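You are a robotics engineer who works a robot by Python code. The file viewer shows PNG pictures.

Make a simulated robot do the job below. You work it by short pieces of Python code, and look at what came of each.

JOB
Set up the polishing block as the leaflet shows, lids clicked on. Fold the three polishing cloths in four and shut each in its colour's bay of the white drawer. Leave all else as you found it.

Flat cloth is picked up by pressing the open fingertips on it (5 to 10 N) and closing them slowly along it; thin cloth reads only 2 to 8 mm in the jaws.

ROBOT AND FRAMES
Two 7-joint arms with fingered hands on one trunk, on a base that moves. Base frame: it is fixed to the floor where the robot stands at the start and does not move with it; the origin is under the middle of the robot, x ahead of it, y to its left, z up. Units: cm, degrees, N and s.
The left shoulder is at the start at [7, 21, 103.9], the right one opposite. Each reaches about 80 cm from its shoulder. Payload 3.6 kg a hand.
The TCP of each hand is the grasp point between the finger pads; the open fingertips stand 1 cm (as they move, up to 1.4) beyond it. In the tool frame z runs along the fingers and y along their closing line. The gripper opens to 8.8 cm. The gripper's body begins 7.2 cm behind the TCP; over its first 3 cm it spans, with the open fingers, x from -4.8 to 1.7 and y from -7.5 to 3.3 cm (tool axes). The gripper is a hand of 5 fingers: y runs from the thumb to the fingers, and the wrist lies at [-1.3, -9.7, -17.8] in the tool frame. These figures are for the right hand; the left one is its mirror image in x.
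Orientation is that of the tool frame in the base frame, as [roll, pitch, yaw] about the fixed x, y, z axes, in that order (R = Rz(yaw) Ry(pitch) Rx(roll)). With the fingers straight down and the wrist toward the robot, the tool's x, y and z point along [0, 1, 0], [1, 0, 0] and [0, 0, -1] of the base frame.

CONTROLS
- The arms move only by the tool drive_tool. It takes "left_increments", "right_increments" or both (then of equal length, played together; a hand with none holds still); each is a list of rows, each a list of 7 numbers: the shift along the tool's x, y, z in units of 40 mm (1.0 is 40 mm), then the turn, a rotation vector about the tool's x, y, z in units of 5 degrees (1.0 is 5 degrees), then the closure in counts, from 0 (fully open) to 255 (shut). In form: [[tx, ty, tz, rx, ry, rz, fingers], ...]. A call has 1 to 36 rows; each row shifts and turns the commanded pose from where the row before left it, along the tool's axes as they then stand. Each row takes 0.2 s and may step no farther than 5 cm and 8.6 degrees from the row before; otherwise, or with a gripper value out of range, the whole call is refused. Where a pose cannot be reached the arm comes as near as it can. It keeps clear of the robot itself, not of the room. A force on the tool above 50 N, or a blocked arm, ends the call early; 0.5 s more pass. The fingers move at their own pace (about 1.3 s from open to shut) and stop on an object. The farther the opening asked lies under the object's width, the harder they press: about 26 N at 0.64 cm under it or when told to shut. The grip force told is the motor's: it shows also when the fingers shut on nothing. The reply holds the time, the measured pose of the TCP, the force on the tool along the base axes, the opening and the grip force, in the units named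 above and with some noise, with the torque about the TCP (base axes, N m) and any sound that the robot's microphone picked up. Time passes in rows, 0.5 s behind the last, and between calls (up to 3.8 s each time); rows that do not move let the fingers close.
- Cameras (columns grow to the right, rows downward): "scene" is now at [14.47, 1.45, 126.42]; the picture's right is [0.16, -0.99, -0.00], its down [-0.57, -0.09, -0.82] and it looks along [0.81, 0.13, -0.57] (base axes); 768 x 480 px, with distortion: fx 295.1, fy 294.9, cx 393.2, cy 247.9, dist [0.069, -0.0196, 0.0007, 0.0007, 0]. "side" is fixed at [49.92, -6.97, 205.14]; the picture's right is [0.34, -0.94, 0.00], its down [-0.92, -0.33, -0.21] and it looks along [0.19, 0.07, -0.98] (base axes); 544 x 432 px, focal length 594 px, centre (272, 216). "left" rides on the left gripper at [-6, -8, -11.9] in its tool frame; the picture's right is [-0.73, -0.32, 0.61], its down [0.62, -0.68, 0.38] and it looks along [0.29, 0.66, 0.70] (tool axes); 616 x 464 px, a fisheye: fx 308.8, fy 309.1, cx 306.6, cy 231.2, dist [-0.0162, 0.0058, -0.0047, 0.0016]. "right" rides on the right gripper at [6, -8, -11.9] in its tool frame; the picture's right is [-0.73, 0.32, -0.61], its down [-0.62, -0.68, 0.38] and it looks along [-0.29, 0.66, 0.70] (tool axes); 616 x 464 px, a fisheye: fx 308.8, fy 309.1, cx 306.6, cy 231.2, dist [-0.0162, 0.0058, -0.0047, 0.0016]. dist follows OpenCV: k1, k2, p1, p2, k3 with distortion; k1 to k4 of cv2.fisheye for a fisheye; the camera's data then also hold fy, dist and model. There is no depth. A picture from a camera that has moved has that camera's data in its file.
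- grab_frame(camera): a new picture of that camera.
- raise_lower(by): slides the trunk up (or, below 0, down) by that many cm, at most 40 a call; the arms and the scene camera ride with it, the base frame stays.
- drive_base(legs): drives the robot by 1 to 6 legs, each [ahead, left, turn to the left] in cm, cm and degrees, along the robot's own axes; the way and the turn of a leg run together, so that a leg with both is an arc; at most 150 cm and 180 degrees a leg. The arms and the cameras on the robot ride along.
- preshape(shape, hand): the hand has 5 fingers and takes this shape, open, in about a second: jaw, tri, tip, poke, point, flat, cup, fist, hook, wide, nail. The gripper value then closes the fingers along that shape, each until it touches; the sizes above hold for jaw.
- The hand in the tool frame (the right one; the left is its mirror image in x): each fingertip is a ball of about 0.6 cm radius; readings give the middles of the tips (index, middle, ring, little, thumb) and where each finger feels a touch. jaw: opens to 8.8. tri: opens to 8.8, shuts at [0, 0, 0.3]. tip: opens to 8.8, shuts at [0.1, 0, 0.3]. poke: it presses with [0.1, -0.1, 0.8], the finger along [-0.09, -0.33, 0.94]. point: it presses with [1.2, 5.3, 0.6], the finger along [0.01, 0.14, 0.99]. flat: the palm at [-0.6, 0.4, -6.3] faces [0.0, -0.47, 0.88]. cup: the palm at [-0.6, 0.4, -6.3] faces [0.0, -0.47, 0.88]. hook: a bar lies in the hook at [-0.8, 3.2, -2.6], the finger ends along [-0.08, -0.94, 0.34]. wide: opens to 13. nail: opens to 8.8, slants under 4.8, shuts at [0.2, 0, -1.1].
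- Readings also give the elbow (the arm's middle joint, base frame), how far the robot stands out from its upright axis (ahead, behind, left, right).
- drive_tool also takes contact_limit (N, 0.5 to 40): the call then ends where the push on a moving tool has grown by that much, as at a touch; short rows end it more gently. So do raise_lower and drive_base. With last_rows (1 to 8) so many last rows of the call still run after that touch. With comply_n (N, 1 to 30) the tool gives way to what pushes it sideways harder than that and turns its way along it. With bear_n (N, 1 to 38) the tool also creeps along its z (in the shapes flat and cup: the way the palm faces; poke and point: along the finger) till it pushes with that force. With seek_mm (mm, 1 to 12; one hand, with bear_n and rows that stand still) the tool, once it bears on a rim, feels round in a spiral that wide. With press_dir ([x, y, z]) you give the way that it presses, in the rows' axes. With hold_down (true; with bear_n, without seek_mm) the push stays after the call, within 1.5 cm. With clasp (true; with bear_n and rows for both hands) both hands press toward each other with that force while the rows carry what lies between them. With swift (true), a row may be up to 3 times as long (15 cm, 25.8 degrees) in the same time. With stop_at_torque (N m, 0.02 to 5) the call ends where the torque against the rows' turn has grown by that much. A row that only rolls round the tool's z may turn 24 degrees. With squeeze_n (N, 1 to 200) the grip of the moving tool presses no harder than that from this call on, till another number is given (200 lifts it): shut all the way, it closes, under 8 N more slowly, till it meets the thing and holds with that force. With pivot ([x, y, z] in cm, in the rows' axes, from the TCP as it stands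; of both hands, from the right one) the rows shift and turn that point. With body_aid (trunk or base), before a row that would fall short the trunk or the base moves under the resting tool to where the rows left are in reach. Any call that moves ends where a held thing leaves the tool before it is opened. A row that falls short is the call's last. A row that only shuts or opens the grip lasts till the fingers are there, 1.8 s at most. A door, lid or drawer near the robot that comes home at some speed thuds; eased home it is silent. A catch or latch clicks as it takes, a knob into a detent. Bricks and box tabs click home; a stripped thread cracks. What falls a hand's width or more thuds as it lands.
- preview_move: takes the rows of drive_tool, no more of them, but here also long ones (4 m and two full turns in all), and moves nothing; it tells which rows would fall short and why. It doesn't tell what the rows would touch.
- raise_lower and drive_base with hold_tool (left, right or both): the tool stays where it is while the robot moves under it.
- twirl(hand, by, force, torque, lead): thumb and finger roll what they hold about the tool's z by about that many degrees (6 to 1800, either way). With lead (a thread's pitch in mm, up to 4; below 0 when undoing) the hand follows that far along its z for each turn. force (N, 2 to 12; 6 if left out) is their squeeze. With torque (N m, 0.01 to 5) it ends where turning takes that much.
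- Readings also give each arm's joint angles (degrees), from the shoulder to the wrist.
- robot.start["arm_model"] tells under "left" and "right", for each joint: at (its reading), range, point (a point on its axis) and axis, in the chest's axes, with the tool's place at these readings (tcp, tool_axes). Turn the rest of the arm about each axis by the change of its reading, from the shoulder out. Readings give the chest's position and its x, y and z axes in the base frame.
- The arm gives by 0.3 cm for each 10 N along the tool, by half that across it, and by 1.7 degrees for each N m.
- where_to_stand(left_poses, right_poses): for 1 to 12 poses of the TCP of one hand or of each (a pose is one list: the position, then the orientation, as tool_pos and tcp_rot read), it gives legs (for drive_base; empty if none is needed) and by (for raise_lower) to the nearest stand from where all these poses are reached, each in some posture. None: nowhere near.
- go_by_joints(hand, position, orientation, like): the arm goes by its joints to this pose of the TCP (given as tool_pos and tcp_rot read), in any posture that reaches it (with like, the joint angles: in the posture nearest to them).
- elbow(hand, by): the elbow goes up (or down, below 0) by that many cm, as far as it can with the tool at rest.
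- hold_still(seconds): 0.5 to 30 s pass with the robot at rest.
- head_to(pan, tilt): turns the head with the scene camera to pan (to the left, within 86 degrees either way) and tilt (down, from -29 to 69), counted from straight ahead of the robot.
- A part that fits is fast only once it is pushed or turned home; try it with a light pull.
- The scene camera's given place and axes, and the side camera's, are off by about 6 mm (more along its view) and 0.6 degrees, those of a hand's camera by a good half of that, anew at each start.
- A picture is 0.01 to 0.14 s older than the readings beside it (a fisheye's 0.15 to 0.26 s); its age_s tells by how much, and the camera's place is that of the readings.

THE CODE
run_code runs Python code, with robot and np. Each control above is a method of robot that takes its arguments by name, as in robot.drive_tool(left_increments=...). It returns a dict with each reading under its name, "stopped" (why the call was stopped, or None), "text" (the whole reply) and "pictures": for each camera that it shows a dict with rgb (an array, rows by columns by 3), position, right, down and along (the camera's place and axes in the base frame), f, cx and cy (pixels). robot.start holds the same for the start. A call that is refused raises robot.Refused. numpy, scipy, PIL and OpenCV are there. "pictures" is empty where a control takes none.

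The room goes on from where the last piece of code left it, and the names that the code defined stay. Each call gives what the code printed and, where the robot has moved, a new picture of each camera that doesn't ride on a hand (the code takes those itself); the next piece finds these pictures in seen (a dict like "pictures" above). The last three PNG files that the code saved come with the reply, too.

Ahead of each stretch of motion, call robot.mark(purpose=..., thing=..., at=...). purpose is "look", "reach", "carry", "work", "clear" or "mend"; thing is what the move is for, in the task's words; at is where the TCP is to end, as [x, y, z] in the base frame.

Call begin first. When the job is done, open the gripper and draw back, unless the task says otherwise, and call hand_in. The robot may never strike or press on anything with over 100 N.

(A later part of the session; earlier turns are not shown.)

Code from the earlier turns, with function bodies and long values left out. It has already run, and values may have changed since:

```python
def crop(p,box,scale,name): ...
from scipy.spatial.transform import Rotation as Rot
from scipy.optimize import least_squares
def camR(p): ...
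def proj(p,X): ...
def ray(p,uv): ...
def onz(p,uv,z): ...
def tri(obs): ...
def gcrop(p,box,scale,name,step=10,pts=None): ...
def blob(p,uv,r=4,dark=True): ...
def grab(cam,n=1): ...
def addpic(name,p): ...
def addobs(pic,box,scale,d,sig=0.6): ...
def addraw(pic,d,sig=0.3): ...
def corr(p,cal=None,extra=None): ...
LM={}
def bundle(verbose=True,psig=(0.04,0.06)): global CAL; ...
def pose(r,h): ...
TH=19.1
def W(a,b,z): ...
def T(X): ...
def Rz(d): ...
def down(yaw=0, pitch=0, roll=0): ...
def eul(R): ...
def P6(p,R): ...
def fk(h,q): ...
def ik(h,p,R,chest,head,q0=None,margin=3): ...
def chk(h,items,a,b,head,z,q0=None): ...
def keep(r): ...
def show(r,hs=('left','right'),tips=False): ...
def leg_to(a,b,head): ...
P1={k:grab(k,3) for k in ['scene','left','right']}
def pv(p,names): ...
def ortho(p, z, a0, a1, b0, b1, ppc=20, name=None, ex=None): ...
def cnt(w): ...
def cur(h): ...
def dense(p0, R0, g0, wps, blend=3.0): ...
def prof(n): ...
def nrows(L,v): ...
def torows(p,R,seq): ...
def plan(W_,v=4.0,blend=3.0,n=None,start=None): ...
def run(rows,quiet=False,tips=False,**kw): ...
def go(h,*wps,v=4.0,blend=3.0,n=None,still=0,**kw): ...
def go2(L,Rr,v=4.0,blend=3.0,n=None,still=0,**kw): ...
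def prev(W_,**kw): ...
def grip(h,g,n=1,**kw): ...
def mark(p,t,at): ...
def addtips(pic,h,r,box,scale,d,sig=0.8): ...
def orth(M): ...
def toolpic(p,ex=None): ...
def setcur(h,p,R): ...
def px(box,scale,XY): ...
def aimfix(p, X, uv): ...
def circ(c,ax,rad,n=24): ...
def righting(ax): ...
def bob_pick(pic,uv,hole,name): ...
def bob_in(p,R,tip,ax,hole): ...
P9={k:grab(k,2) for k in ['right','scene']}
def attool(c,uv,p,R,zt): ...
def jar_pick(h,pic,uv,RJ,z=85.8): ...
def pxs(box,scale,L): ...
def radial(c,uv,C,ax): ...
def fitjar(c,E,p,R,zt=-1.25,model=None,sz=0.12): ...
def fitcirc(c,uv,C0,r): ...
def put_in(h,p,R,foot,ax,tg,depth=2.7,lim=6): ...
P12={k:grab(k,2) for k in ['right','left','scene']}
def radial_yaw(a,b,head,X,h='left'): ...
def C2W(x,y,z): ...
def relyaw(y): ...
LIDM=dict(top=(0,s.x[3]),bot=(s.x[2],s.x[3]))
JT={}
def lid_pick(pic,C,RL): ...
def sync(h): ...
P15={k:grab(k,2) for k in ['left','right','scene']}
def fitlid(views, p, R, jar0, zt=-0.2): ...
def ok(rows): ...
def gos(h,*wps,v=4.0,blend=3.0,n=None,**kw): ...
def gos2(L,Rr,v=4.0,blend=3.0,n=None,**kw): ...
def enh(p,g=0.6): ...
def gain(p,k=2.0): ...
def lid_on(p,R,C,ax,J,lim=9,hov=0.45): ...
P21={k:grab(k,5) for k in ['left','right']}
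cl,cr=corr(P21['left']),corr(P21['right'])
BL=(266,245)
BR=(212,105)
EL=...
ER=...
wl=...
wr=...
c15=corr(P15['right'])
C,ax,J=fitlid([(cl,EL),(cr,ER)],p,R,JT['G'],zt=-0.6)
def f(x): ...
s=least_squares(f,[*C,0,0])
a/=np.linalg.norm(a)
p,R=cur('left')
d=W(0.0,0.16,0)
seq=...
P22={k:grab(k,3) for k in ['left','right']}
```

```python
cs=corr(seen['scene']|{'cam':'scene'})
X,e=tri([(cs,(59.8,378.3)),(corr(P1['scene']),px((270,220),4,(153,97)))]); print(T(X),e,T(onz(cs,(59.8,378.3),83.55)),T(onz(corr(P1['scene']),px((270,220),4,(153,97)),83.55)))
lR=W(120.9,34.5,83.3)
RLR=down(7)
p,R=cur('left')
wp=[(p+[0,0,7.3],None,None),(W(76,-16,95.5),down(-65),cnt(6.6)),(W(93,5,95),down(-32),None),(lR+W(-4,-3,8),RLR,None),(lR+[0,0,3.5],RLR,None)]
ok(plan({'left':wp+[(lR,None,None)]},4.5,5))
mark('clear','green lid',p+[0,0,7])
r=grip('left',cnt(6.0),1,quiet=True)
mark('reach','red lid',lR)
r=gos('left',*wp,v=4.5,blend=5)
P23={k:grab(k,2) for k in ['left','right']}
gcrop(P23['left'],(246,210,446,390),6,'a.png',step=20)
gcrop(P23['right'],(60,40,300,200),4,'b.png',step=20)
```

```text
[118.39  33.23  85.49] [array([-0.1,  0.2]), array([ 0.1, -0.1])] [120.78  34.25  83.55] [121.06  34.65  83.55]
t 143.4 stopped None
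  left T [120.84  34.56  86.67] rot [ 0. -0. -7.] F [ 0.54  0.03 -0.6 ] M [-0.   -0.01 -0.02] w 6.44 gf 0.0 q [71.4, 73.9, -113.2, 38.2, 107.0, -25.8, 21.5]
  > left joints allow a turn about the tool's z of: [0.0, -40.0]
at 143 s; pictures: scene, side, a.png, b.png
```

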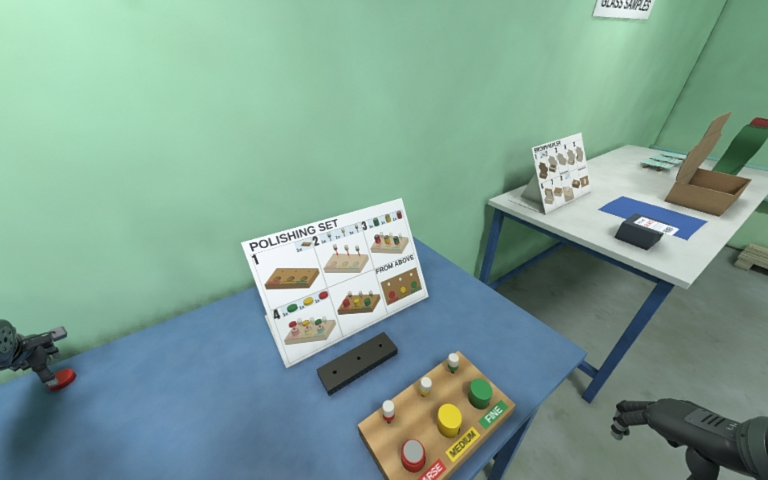

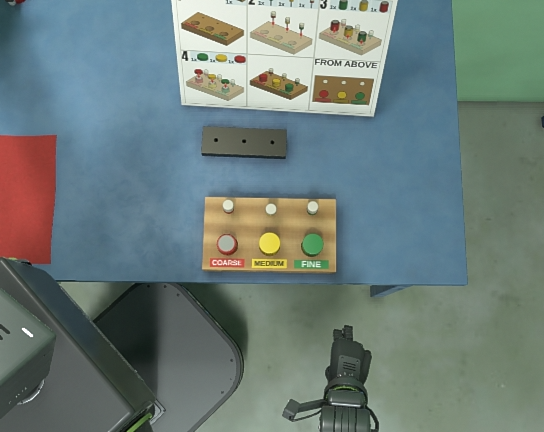

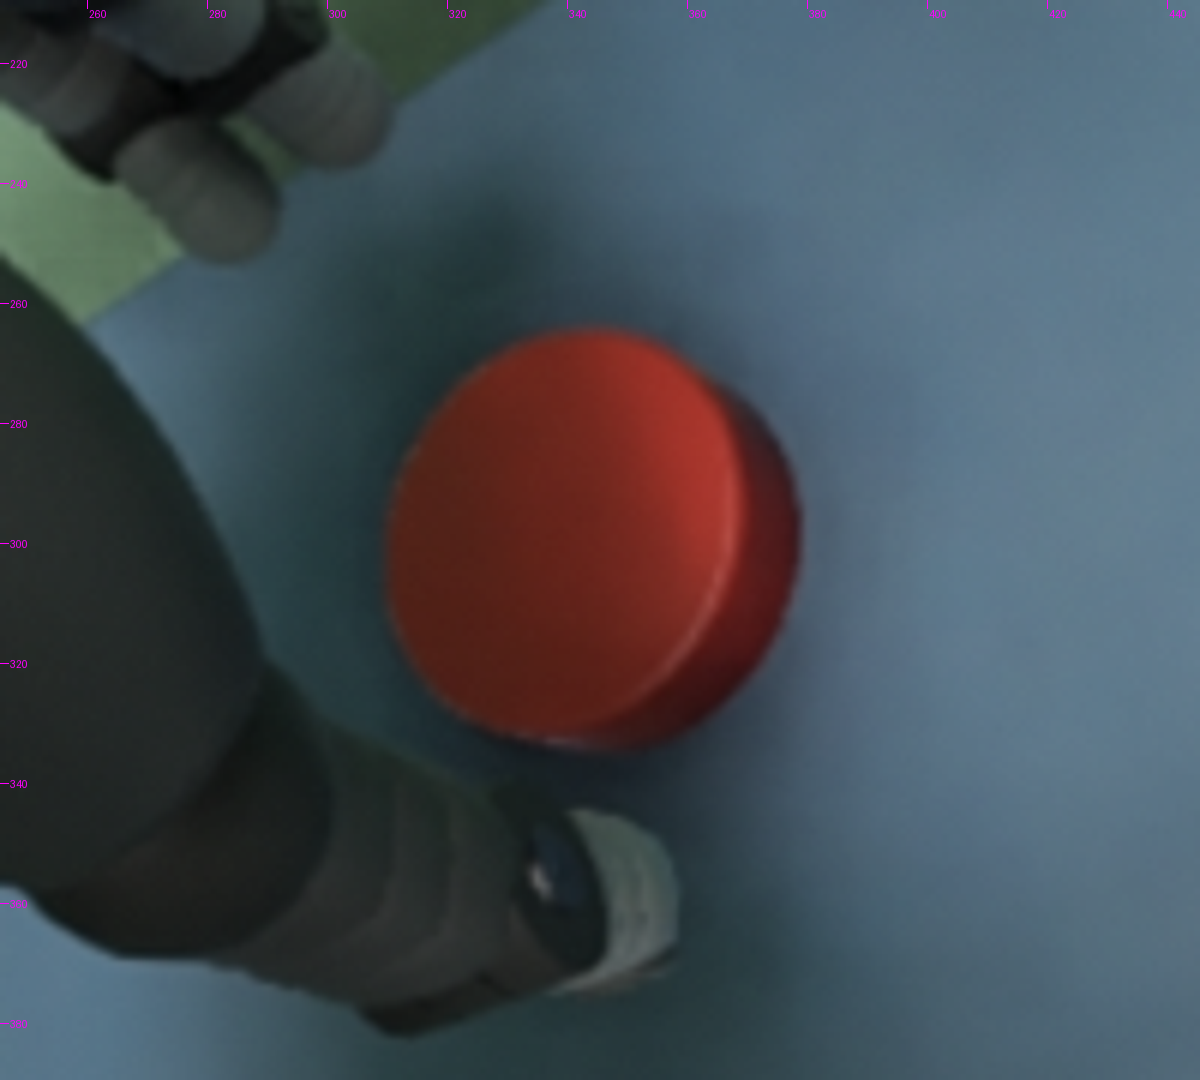

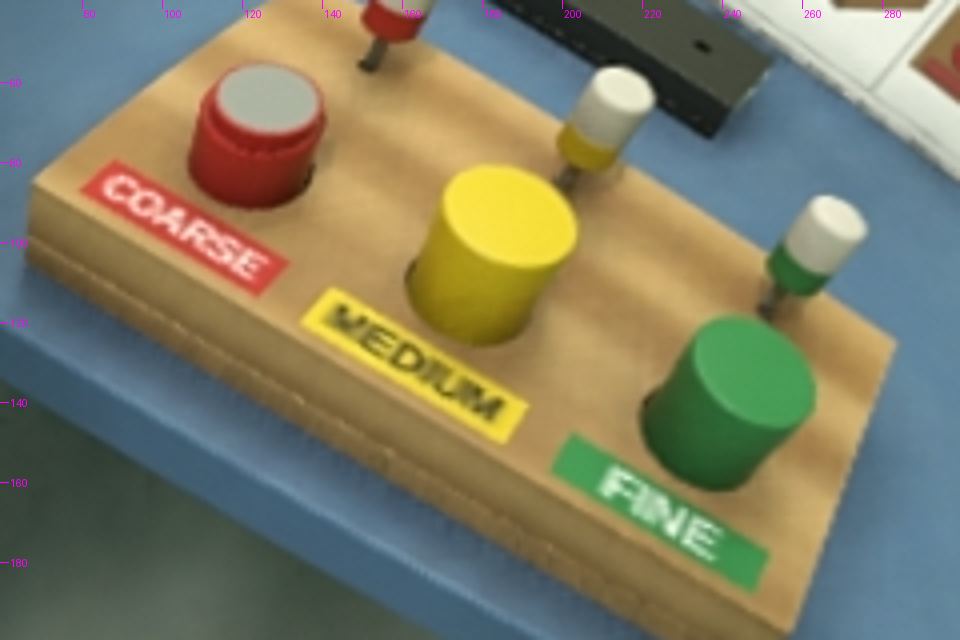

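```python
c=corr(P23['left'])
C=fitcirc(c,pxs((246,210),6,[(385,560),(398,480),(448,395),(520,344),(595,328),(665,352),(720,410),(747,500),(732,590),(682,668),(610,722),(545,740),(470,722),(410,655)]),np.array([*lR[:2],83.55]),2.05); print(T(C))
p,R=toolpic(P23['left']); setcur('left',p,R)
g=np.array([C[0],C[1],83.2])+RLR@np.array([0,0.1,0])
ok(plan({'left':[(g,RLR,None)]},1.2))
r=go('left',(g,RLR,None),v=1.2,contact_limit=3)
r=grip('left',255,2,squeeze_n=18,tips=True)
RJR=down(-88)@Rot.from_rotvec(np.radians([-2.0,0.7,0])).as_matrix()
tgt=JT['R']+[0,0,0.7+1.1]+down(-88)@np.array([0.0,0.6,0])
mark('carry','red lid',JT['R']+[0,0,0.5])
sync('left')
wp=[(g+[0,0,5]+W(-3,-1,0),None,None),(W(93,6,94),down(-32),None),(W(77,-11,94.5),down(-65),None),(np.array([tgt[0],tgt[1],94.3])+W(0.5,0,0),RJR,None),(tgt+[0,0,1.5],RJR,None),(tgt,RJR,None)]
r=gos('left',*wp,v=4.5,blend=5,tips=True)
P24={k:grab(k,4) for k in ['left','right','scene']}
gcrop(gain(P24['left'],1.7),(266,245,396,360),9,'a.png',step=20)
gcrop(gain(P24['right'],1.5),(95,30,165,100),15,'b.png',step=20)
gcrop(gain(P24['scene'],1.5),(380,415,450,480),12,'c.png',step=20)
```

```text
[121.21  34.57  83.55]
t 145.6 stopped None
  left T [121.37  34.63  83.47] rot [ 0.2 -0.  -7.1] F [ 1.45 -0.4  -0.9 ] M [ 0.05 -0.02 -0.01] w 6.44 gf 0.0 q [57.0, 63.8, -101.1, 18.8, 124.5, -27.3, 2.3]
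  > left joints allow a turn about the tool's z of: [0.0, 0.0]
t 147.8 stopped None
  left T [121.38  34.62  83.48] rot [ 0.1 -0.  -6.9] F [ 0.37 -0.45  0.2 ] M [ 0.    0.01 -0.04] w 3.15 gf 18.0 q [57.0, 63.7, -101.1, 18.7, 124.5, -27.3, 2.2]
   tips [[-0.77, 2.08, 0.29], [0.86, 2.35, 0.28], [2.01, -0.62, -5.17], [3.03, -0.71, -5.72], [0.12, -2.49, 0.3]]
  > left_mean force: [0.08, -0.14, -0.13]
  > left_touch: [[-0.7, 1.88, 0.26], [0.71, 1.95, 0.25], -, -, [-0.01, -2.06, 0.32]]
  > right_mean force: [0.04, 0.08, 0.07]
  > left joints allow a turn about the tool's z of: [0.0, 0.0]
t 153.6 stopped None
  left T [ 63.6  -14.66  89.73] rot [-2.3 -0.7 87.9] F [-0.81  0.71 -0.5 ] M [ 0.01 -0.    0.01] w 3.08 gf 17.9 q [81.5, 35.0, -114.0, 131.0, 25.1, -59.0, 75.8]
   tips [[-0.79, 2.22, 0.41], [0.69, 2.29, 0.31], [2.1, -0.47, -5.51], [3.1, -0.47, -5.91], [0.09, -2.52, 0.14]]
  > left_touch: [[-0.66, 1.89, 0.41], [0.61, 1.96, 0.24], -, -, [0.07, -2.14, 0.28]]
  > left joints allow a turn about the tool's z of: [50.0, -20.0]
at 154 s; pictures: scene, side, a.png, b.png, c.png
```

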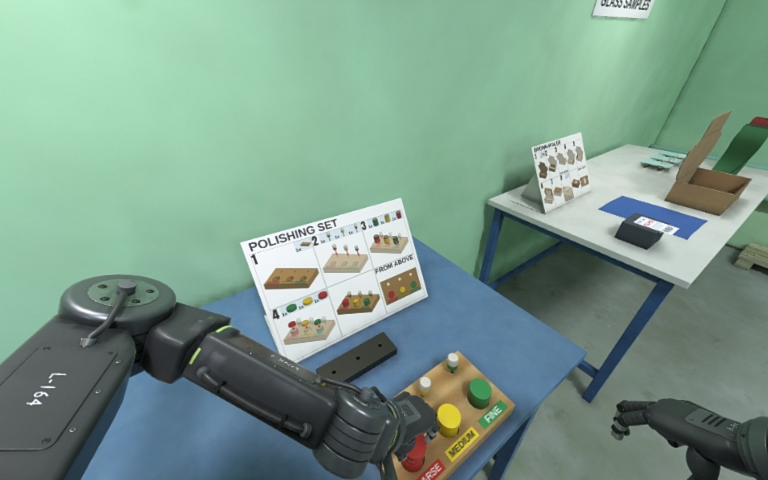

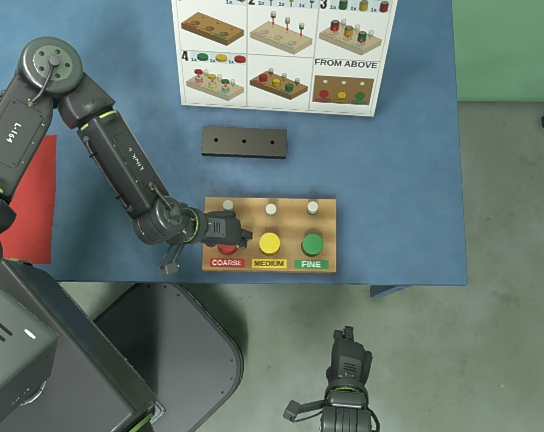

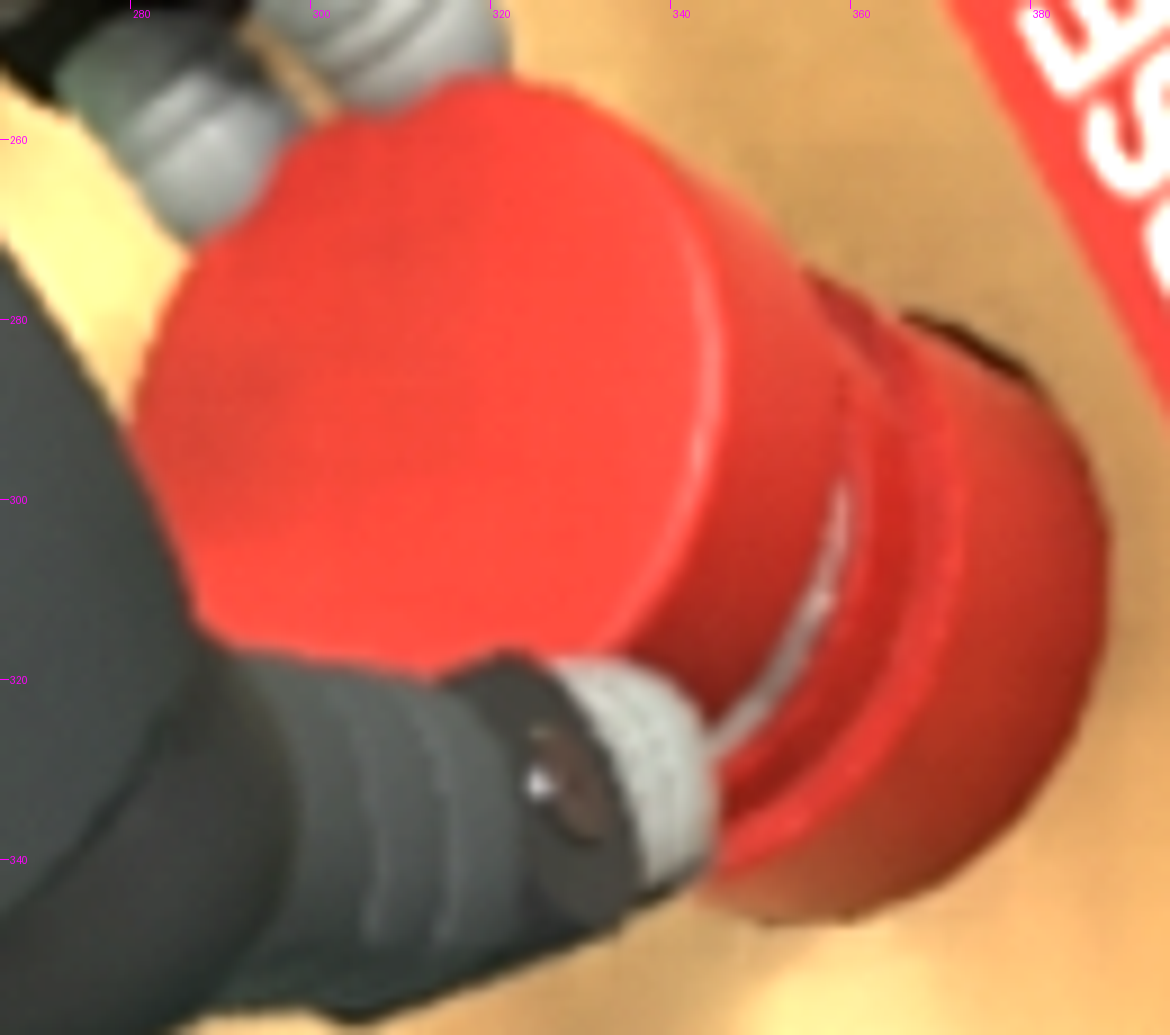

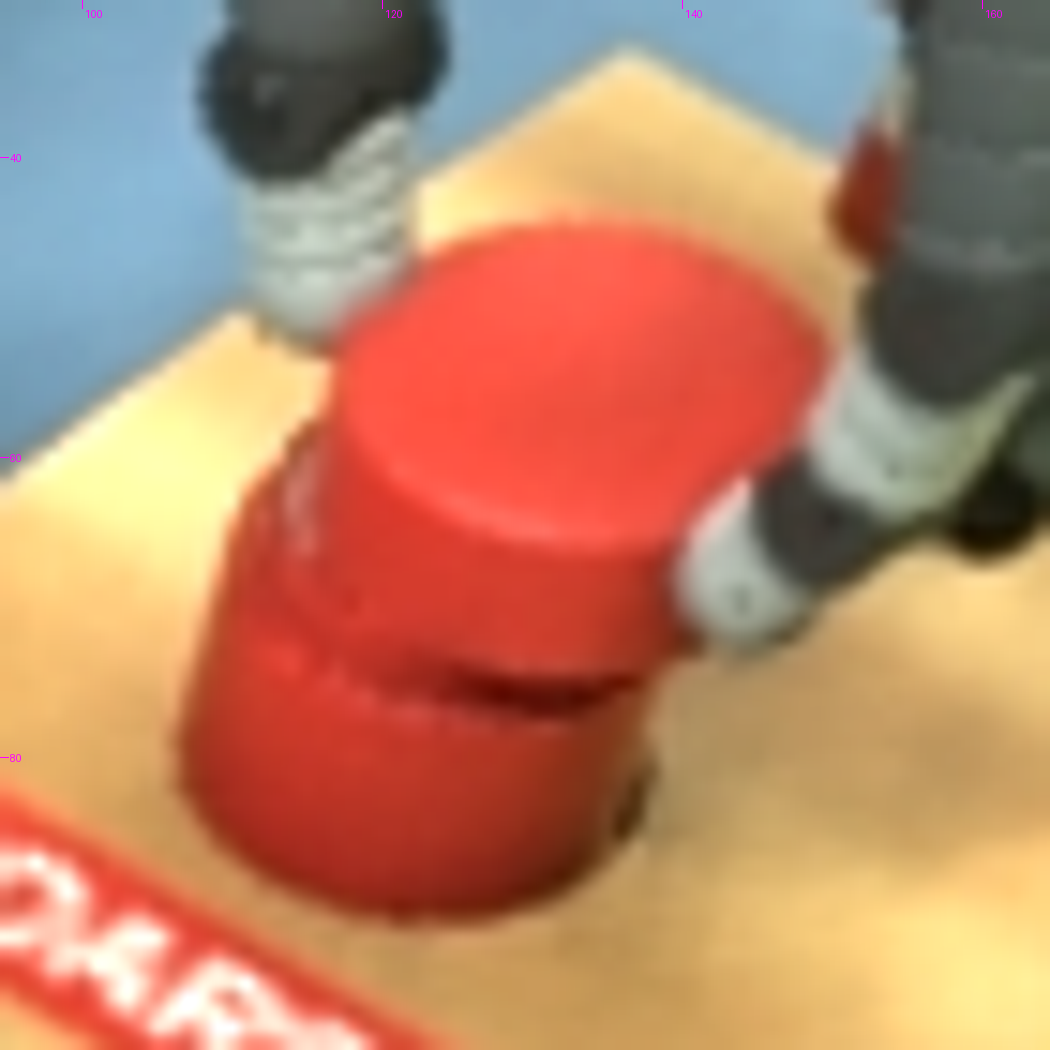

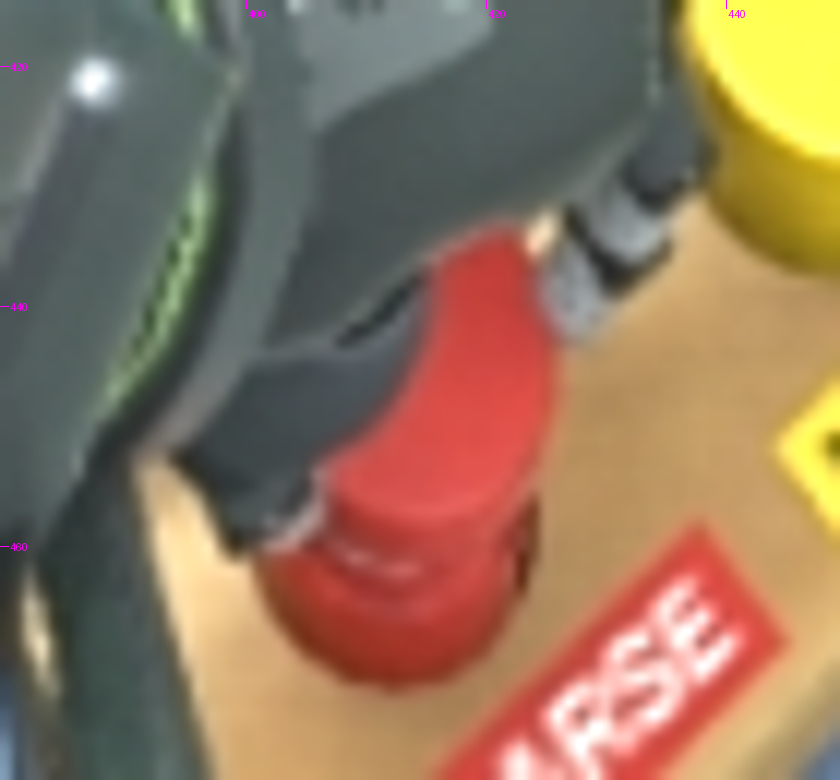

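```python
cl,cr=corr(P24['left']),corr(P24['right']); p,R=toolpic(P24['left'])
BL=(266,245); BR=(95,30)
EL=dict(top=pxs(BL,9,[(133,430),(150,340),(195,260),(310,130),(470,73),(540,82),(620,125),(690,205),(722,310),(724,410),(700,520),(655,610),(620,650)]),bot=pxs(BL,9,[(810,280),(835,360),(838,450),(825,540),(790,625),(745,690),(705,730)]),sh=pxs(BL,9,[(940,385),(965,470),(962,570),(930,680),(875,770),(800,842),(720,882)]),grey=pxs(BL,9,[(848,490),(848,550),(825,625),(785,690),(740,742),(712,762)]))
ER=dict(top=pxs(BR,15,[(338,385),(370,320),(440,255),(520,225),(590,217),(680,235),(770,285),(828,355),(680,535),(590,548),(490,535),(410,495),(355,445)]),bot=pxs(BR,15,[(320,560),(370,620),(450,662),(540,678),(630,672)]),sh=pxs(BR,15,[(228,570),(245,640),(320,698),(420,735),(530,745),(620,720)]))
J0=JT['R'].copy(); J0[2]=88.2
fitlid([(cl,EL)],p,R,J0,zt=0.0)
C,ax,J=fitlid([(cl,EL),(cr,ER)],p,R,J0,zt=0.0)
jl=fitcirc(cl,EL['sh'],J0-[0,0,.6],1.96); jr=fitcirc(cr,ER['sh'],J0-[0,0,.6],1.96); print('jar',T(jl),T(jr),T(fitcirc(cl,EL['grey'],J0,1.57)),T(onz(corr(P23['right']),px((60,40),4,(268,99)),88.2)))
for z in (88.3,88.5,88.7):
    print(z,'left',T(fitcirc(cl,EL['bot'],np.array([*J0[:2],z]),2.05)-jl)[:2],T(fitcirc(cl,EL['top'],np.array([*J0[:2],z+1.3]),2.05)-jl)[:2],'right',T(fitcirc(cr,ER['bot'],np.array([*J0[:2],z]),2.05)-jr)[:2],T(fitcirc(cr,ER['top'],np.array([*J0[:2],z+1.3]),2.05)-jr)[:2])
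```

```text
in hand [ 0.05 -0.09  0.05  0.01  0.01] shift [] rms 0.6 rim [ 63.74 -14.76  88.24] axis [ 0.03 -0.04 -1.  ] jar [ 63.43 -14.08  88.2 ] tool [ 63.66 -14.79  89.6 ]
in hand [-0.02 -0.22 -0.17  0.03 -0.01] shift [0.03 0.37 0.1 ] rms 1.09 rim [ 63.68 -14.59  88.46] axis [ 0.04 -0.02 -1.  ] jar [ 63.41 -14.1   88.2 ] tool [ 63.66 -14.79  89.6 ]
jar [ 63.43 -14.06  87.6 ] [ 63.14 -14.55  87.6 ] [ 63.43 -14.1   88.2 ] [ 63.44 -14.27  88.2 ]
88.3 left [ 0.26 -0.63] [ 0.24 -0.62] right [ 0.37 -0.32] [ 0.43 -0.33]
88.5 left [ 0.18 -0.53] [ 0.16 -0.46] right [ 0.15 -0.42] [ 0.18 -0.45]
88.7 left [ 0.11 -0.42] [ 0.07 -0.3 ] right [-0.07 -0.52] [-0.07 -0.57]
at 154 s; pictures: none, as the robot has not moved
```

```python
mark('work','red lid',JT['R']+[0,0,0.4])
p,R=cur('left'); d=W(-0.17,0.48,0)
seq=[(p+[0,0,0.12]+d*0.6,R,255),(p+[0,0,0.12]+d,R,255),(p+[0,0,0.08]+d,R,255)]+[(p+d-[0,0,z],R,255) for z in (0.05,0.2,0.35,0.55,0.75,0.95,1.15,1.35,1.55,1.75)]
r=run({'left':torows(p,R,seq)},contact_limit=9)
P25={k:grab(k,3) for k in ['left','right']}
gcrop(gain(P25['left'],1.5),(266,245,396,360),7,'a.png',step=20)
gcrop(gain(P25['right'],1.5),(95,30,165,100),12,'b.png',step=20)
```

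```text
t 156.4 stopped stopped in row 12 (left hand): the force on the tool changed by as much as was asked; the commanded pose now lies on the row's line, as far along as the tool got
  left T [ 63.4  -14.3   88.94] rot [-2.2 -0.6 87.9] F [-0.16 -0.16  1.8 ] M [ 0.04 -0.01 -0.02] w 3.11 gf 18.1 q [79.8, 35.1, -114.1, 131.1, 23.4, -59.6, 76.0]
  > left_touch: [[-0.64, 1.91, 0.4], [0.57, 2.03, 0.29], -, -, [0.0, -2.04, 0.26]]
  > left joints allow a turn about the tool's z of: [50.0, -20.0]
  > heard: snap
  > stopped in row 12 (left hand): the force on the tool changed by as much as was asked; the commanded pose now lies on the row's line, as far along as the tool got
at 156 s; pictures: scene, side, a.png, b.png
```

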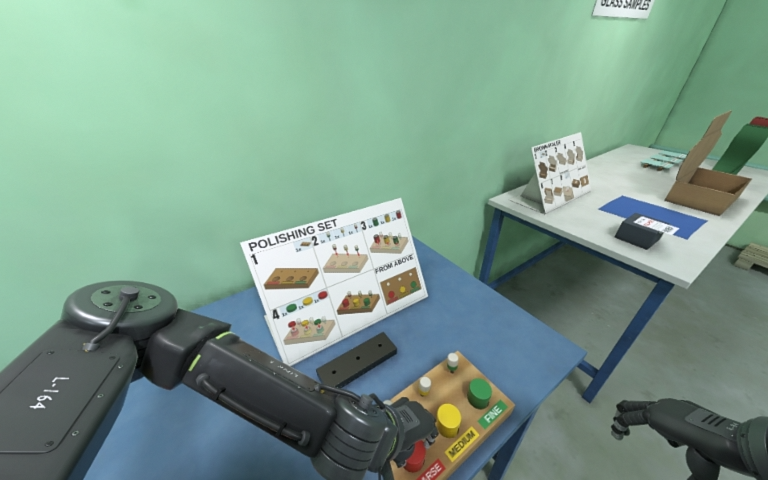

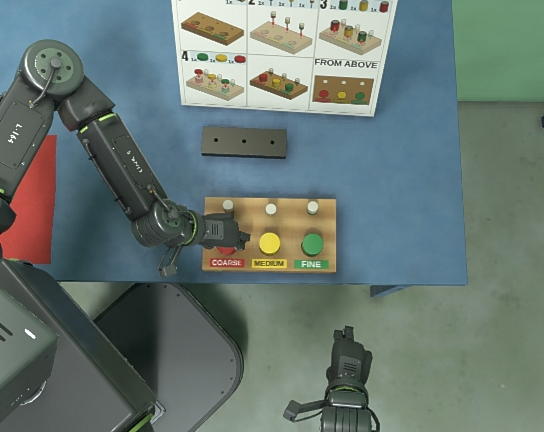

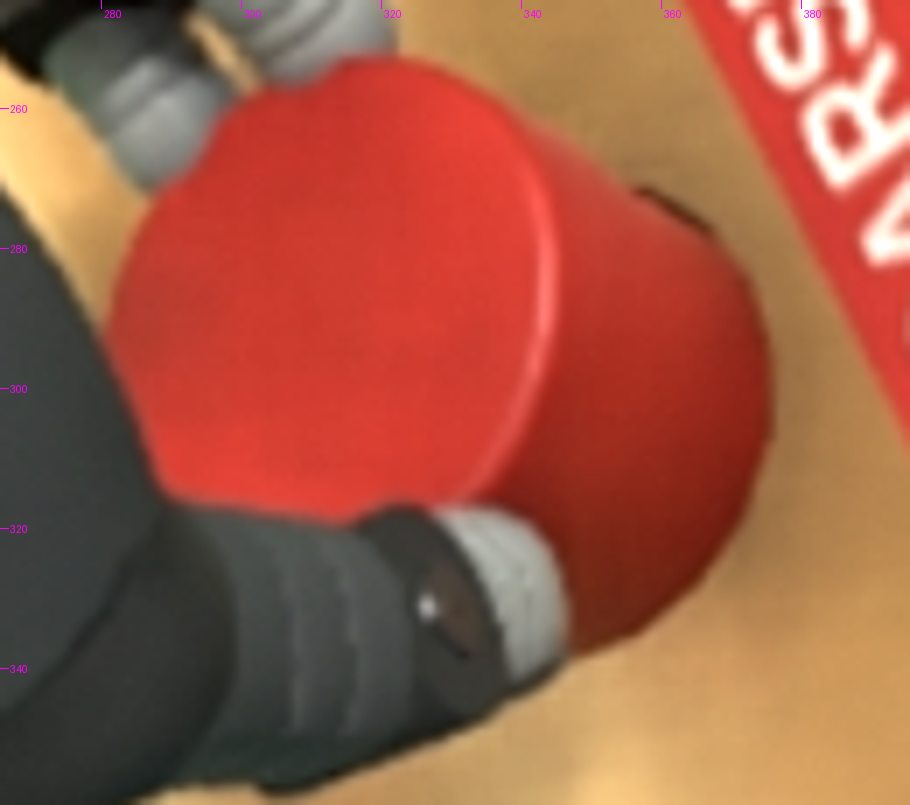

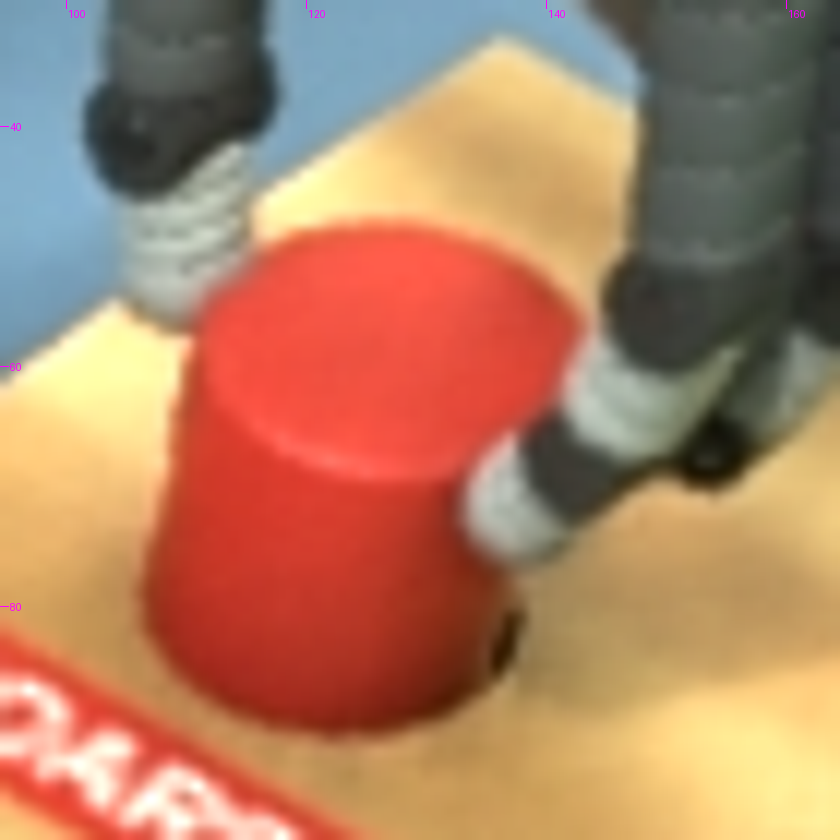

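```python
i1=ortho(P12['scene'],82.3,50,132,0,125,10,'a.png')
i2=ortho(P9['scene'],82.3,50,132,0,125,10,'b.png')
gcrop(P9['scene'],(0,220,330,480),4,'c.png',step=20)
```

```text
at 156 s; pictures: a.png, b.png, c.png
```

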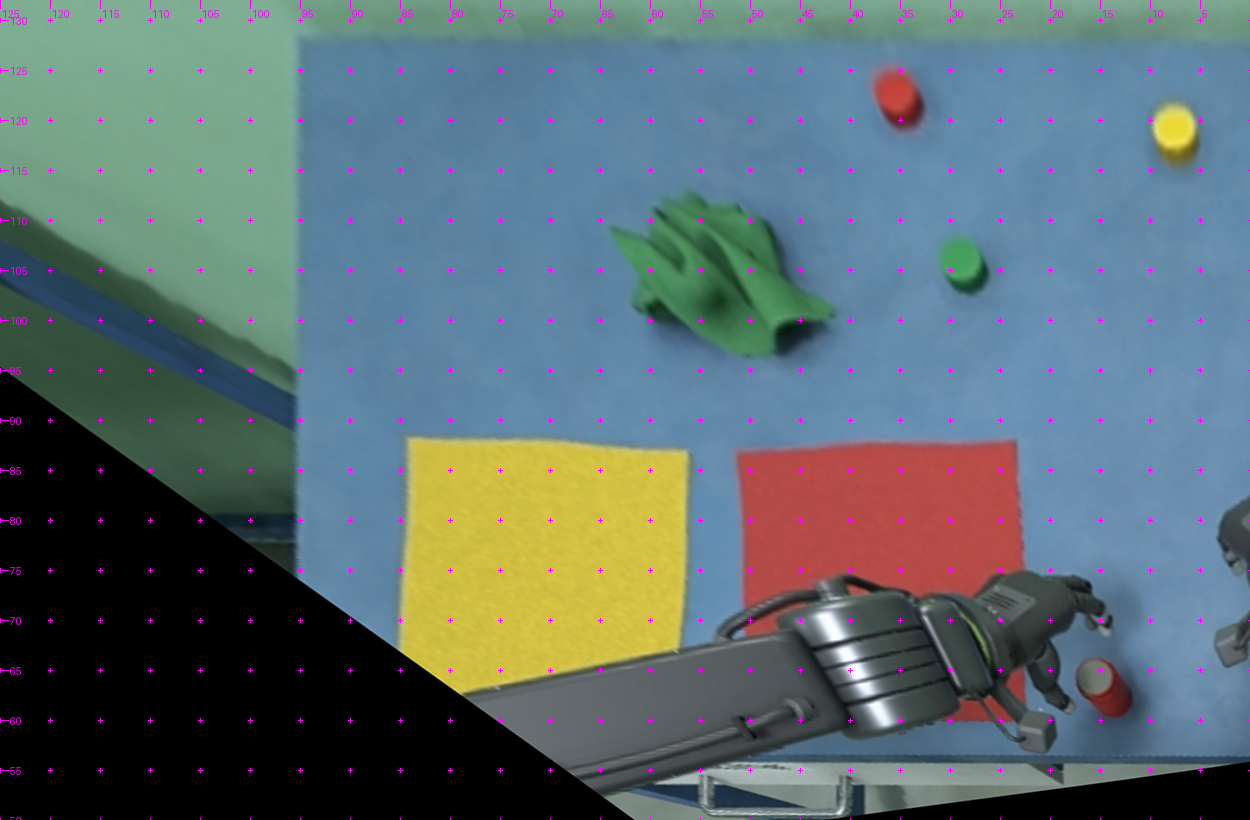

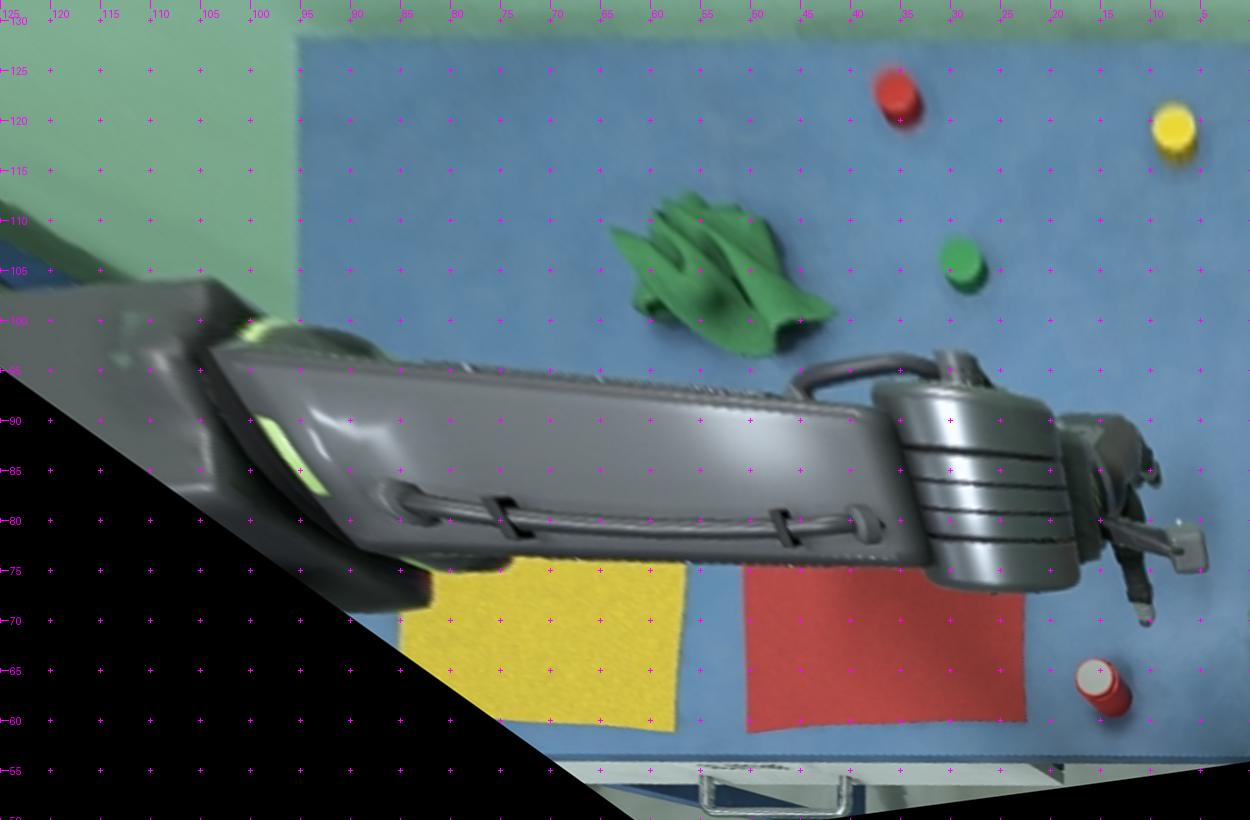

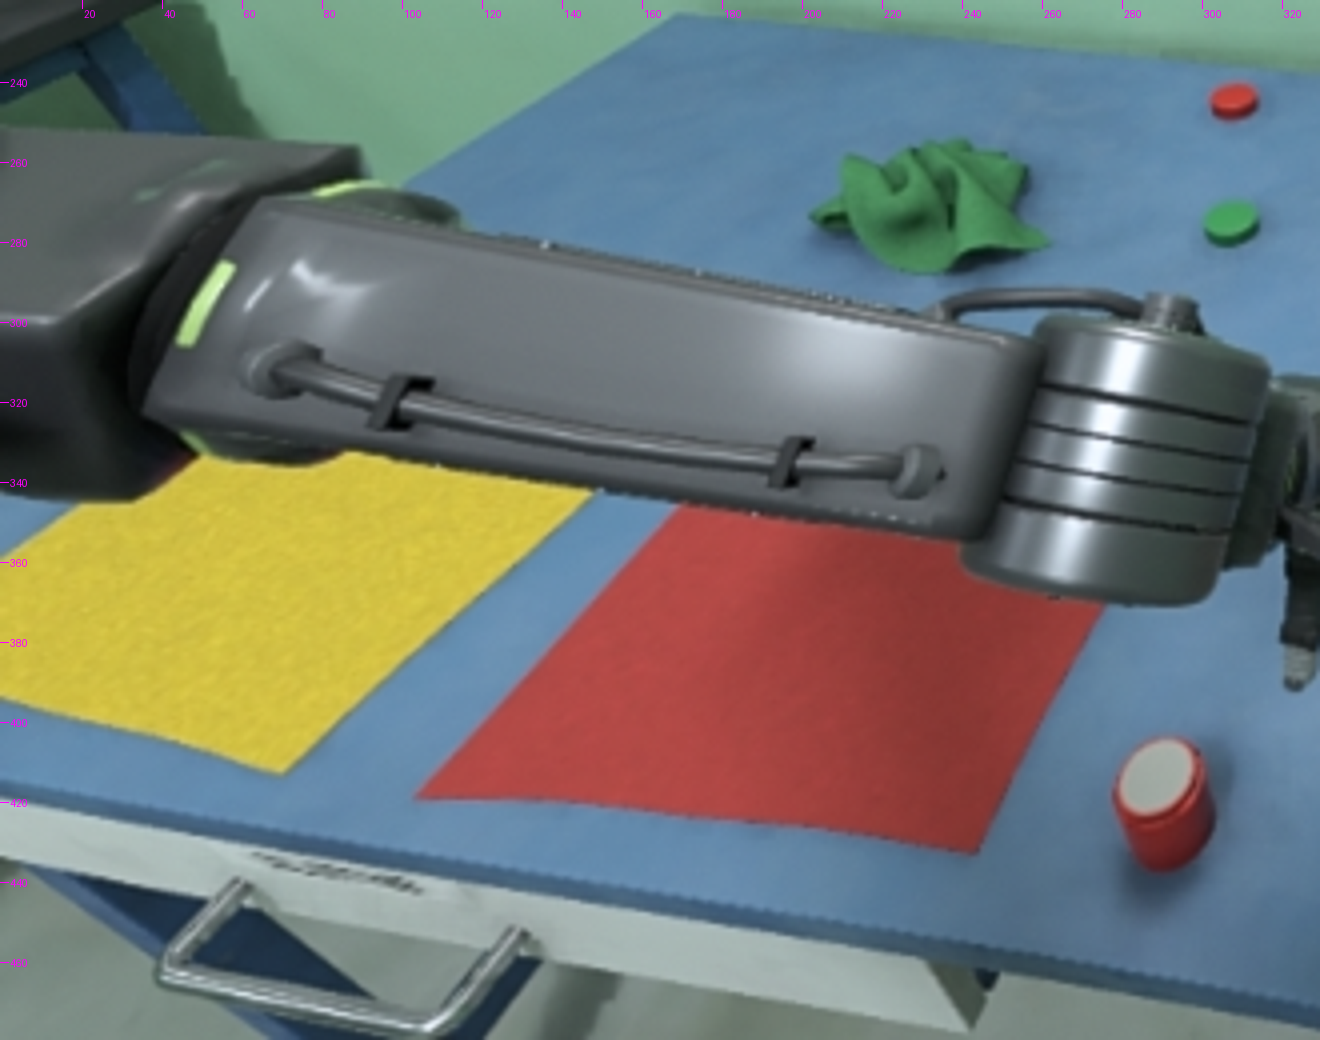

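```python
p,R=cur('left')
mark('clear','red lid',p+[0,0,7])
r=grip('left',cnt(5.8),1,quiet=True)
wp=[(p+[0,0,6],None,None),(C2W(44,16,98),down(relyaw(-20)),None),(C2W(43,29,99),down(relyaw(-18)),cnt(5))]
r=gos('left',*wp,v=4.5,blend=4)
mark('reach','red cloth',W(85,37,83))
lg=leg_to(24,37,0); print(lg)
r=keep(robot.drive_base(legs=[lg])); show(r); print(T(r['robot x, y, heading']),r['robot x, y, heading'][2]-TH,r['stands out'])
r=keep(robot.head_to(pan=0,tilt=58))
Q0={k:grab(k,3) for k in ['scene','left','right']}
ortho(Q0['scene'],82.3,50,120,10,100,13,'a.png')
gcrop(Q0['left'],(0,0,616,464),2,'b.png',step=20)
```

```text
t 161.8 stopped None
  left T [87.34  0.54 98.83] rot [ 0.1 -0.2 64.2] F [-0.63  0.64 -0.4 ] M [-0.01  0.   -0.04] w 5.03 gf 0.0 q [101.2, 86.3, -112.3, 131.0, 62.2, -49.1, 36.4]
  > left joints allow a turn about the tool's z of: [120.0, -80.0]
[-22.31647720580772, 18.786268970868022, 46.1]
t 164.7 stopped None
  left T [68.27 65.55 98.83] rot [ 0.1 -0.2 19.3] F [-0.66  0.23 -0.3 ] M [ 0.    0.   -0.01] w 5.03 gf 0.0 q [101.2, 86.3, -112.3, 131.0, 62.2, -49.1, 36.4]
  right T [ 61.04   8.66 100.15] rot [ -0.1  -0.2 -32.4] F [ 0.6   0.21 -0.5 ] M [-0.03  0.02  0.03] w 5.77 gf 0.0 q [105.5, 97.6, -113.5, 139.1, 75.7, -49.6, 11.2]
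[24.5  37.69 17.9 ] -1.2000000000000028 [49.0, 26.7, 58.2, 58.5]
at 166 s; pictures: scene, side, a.png, b.png
```

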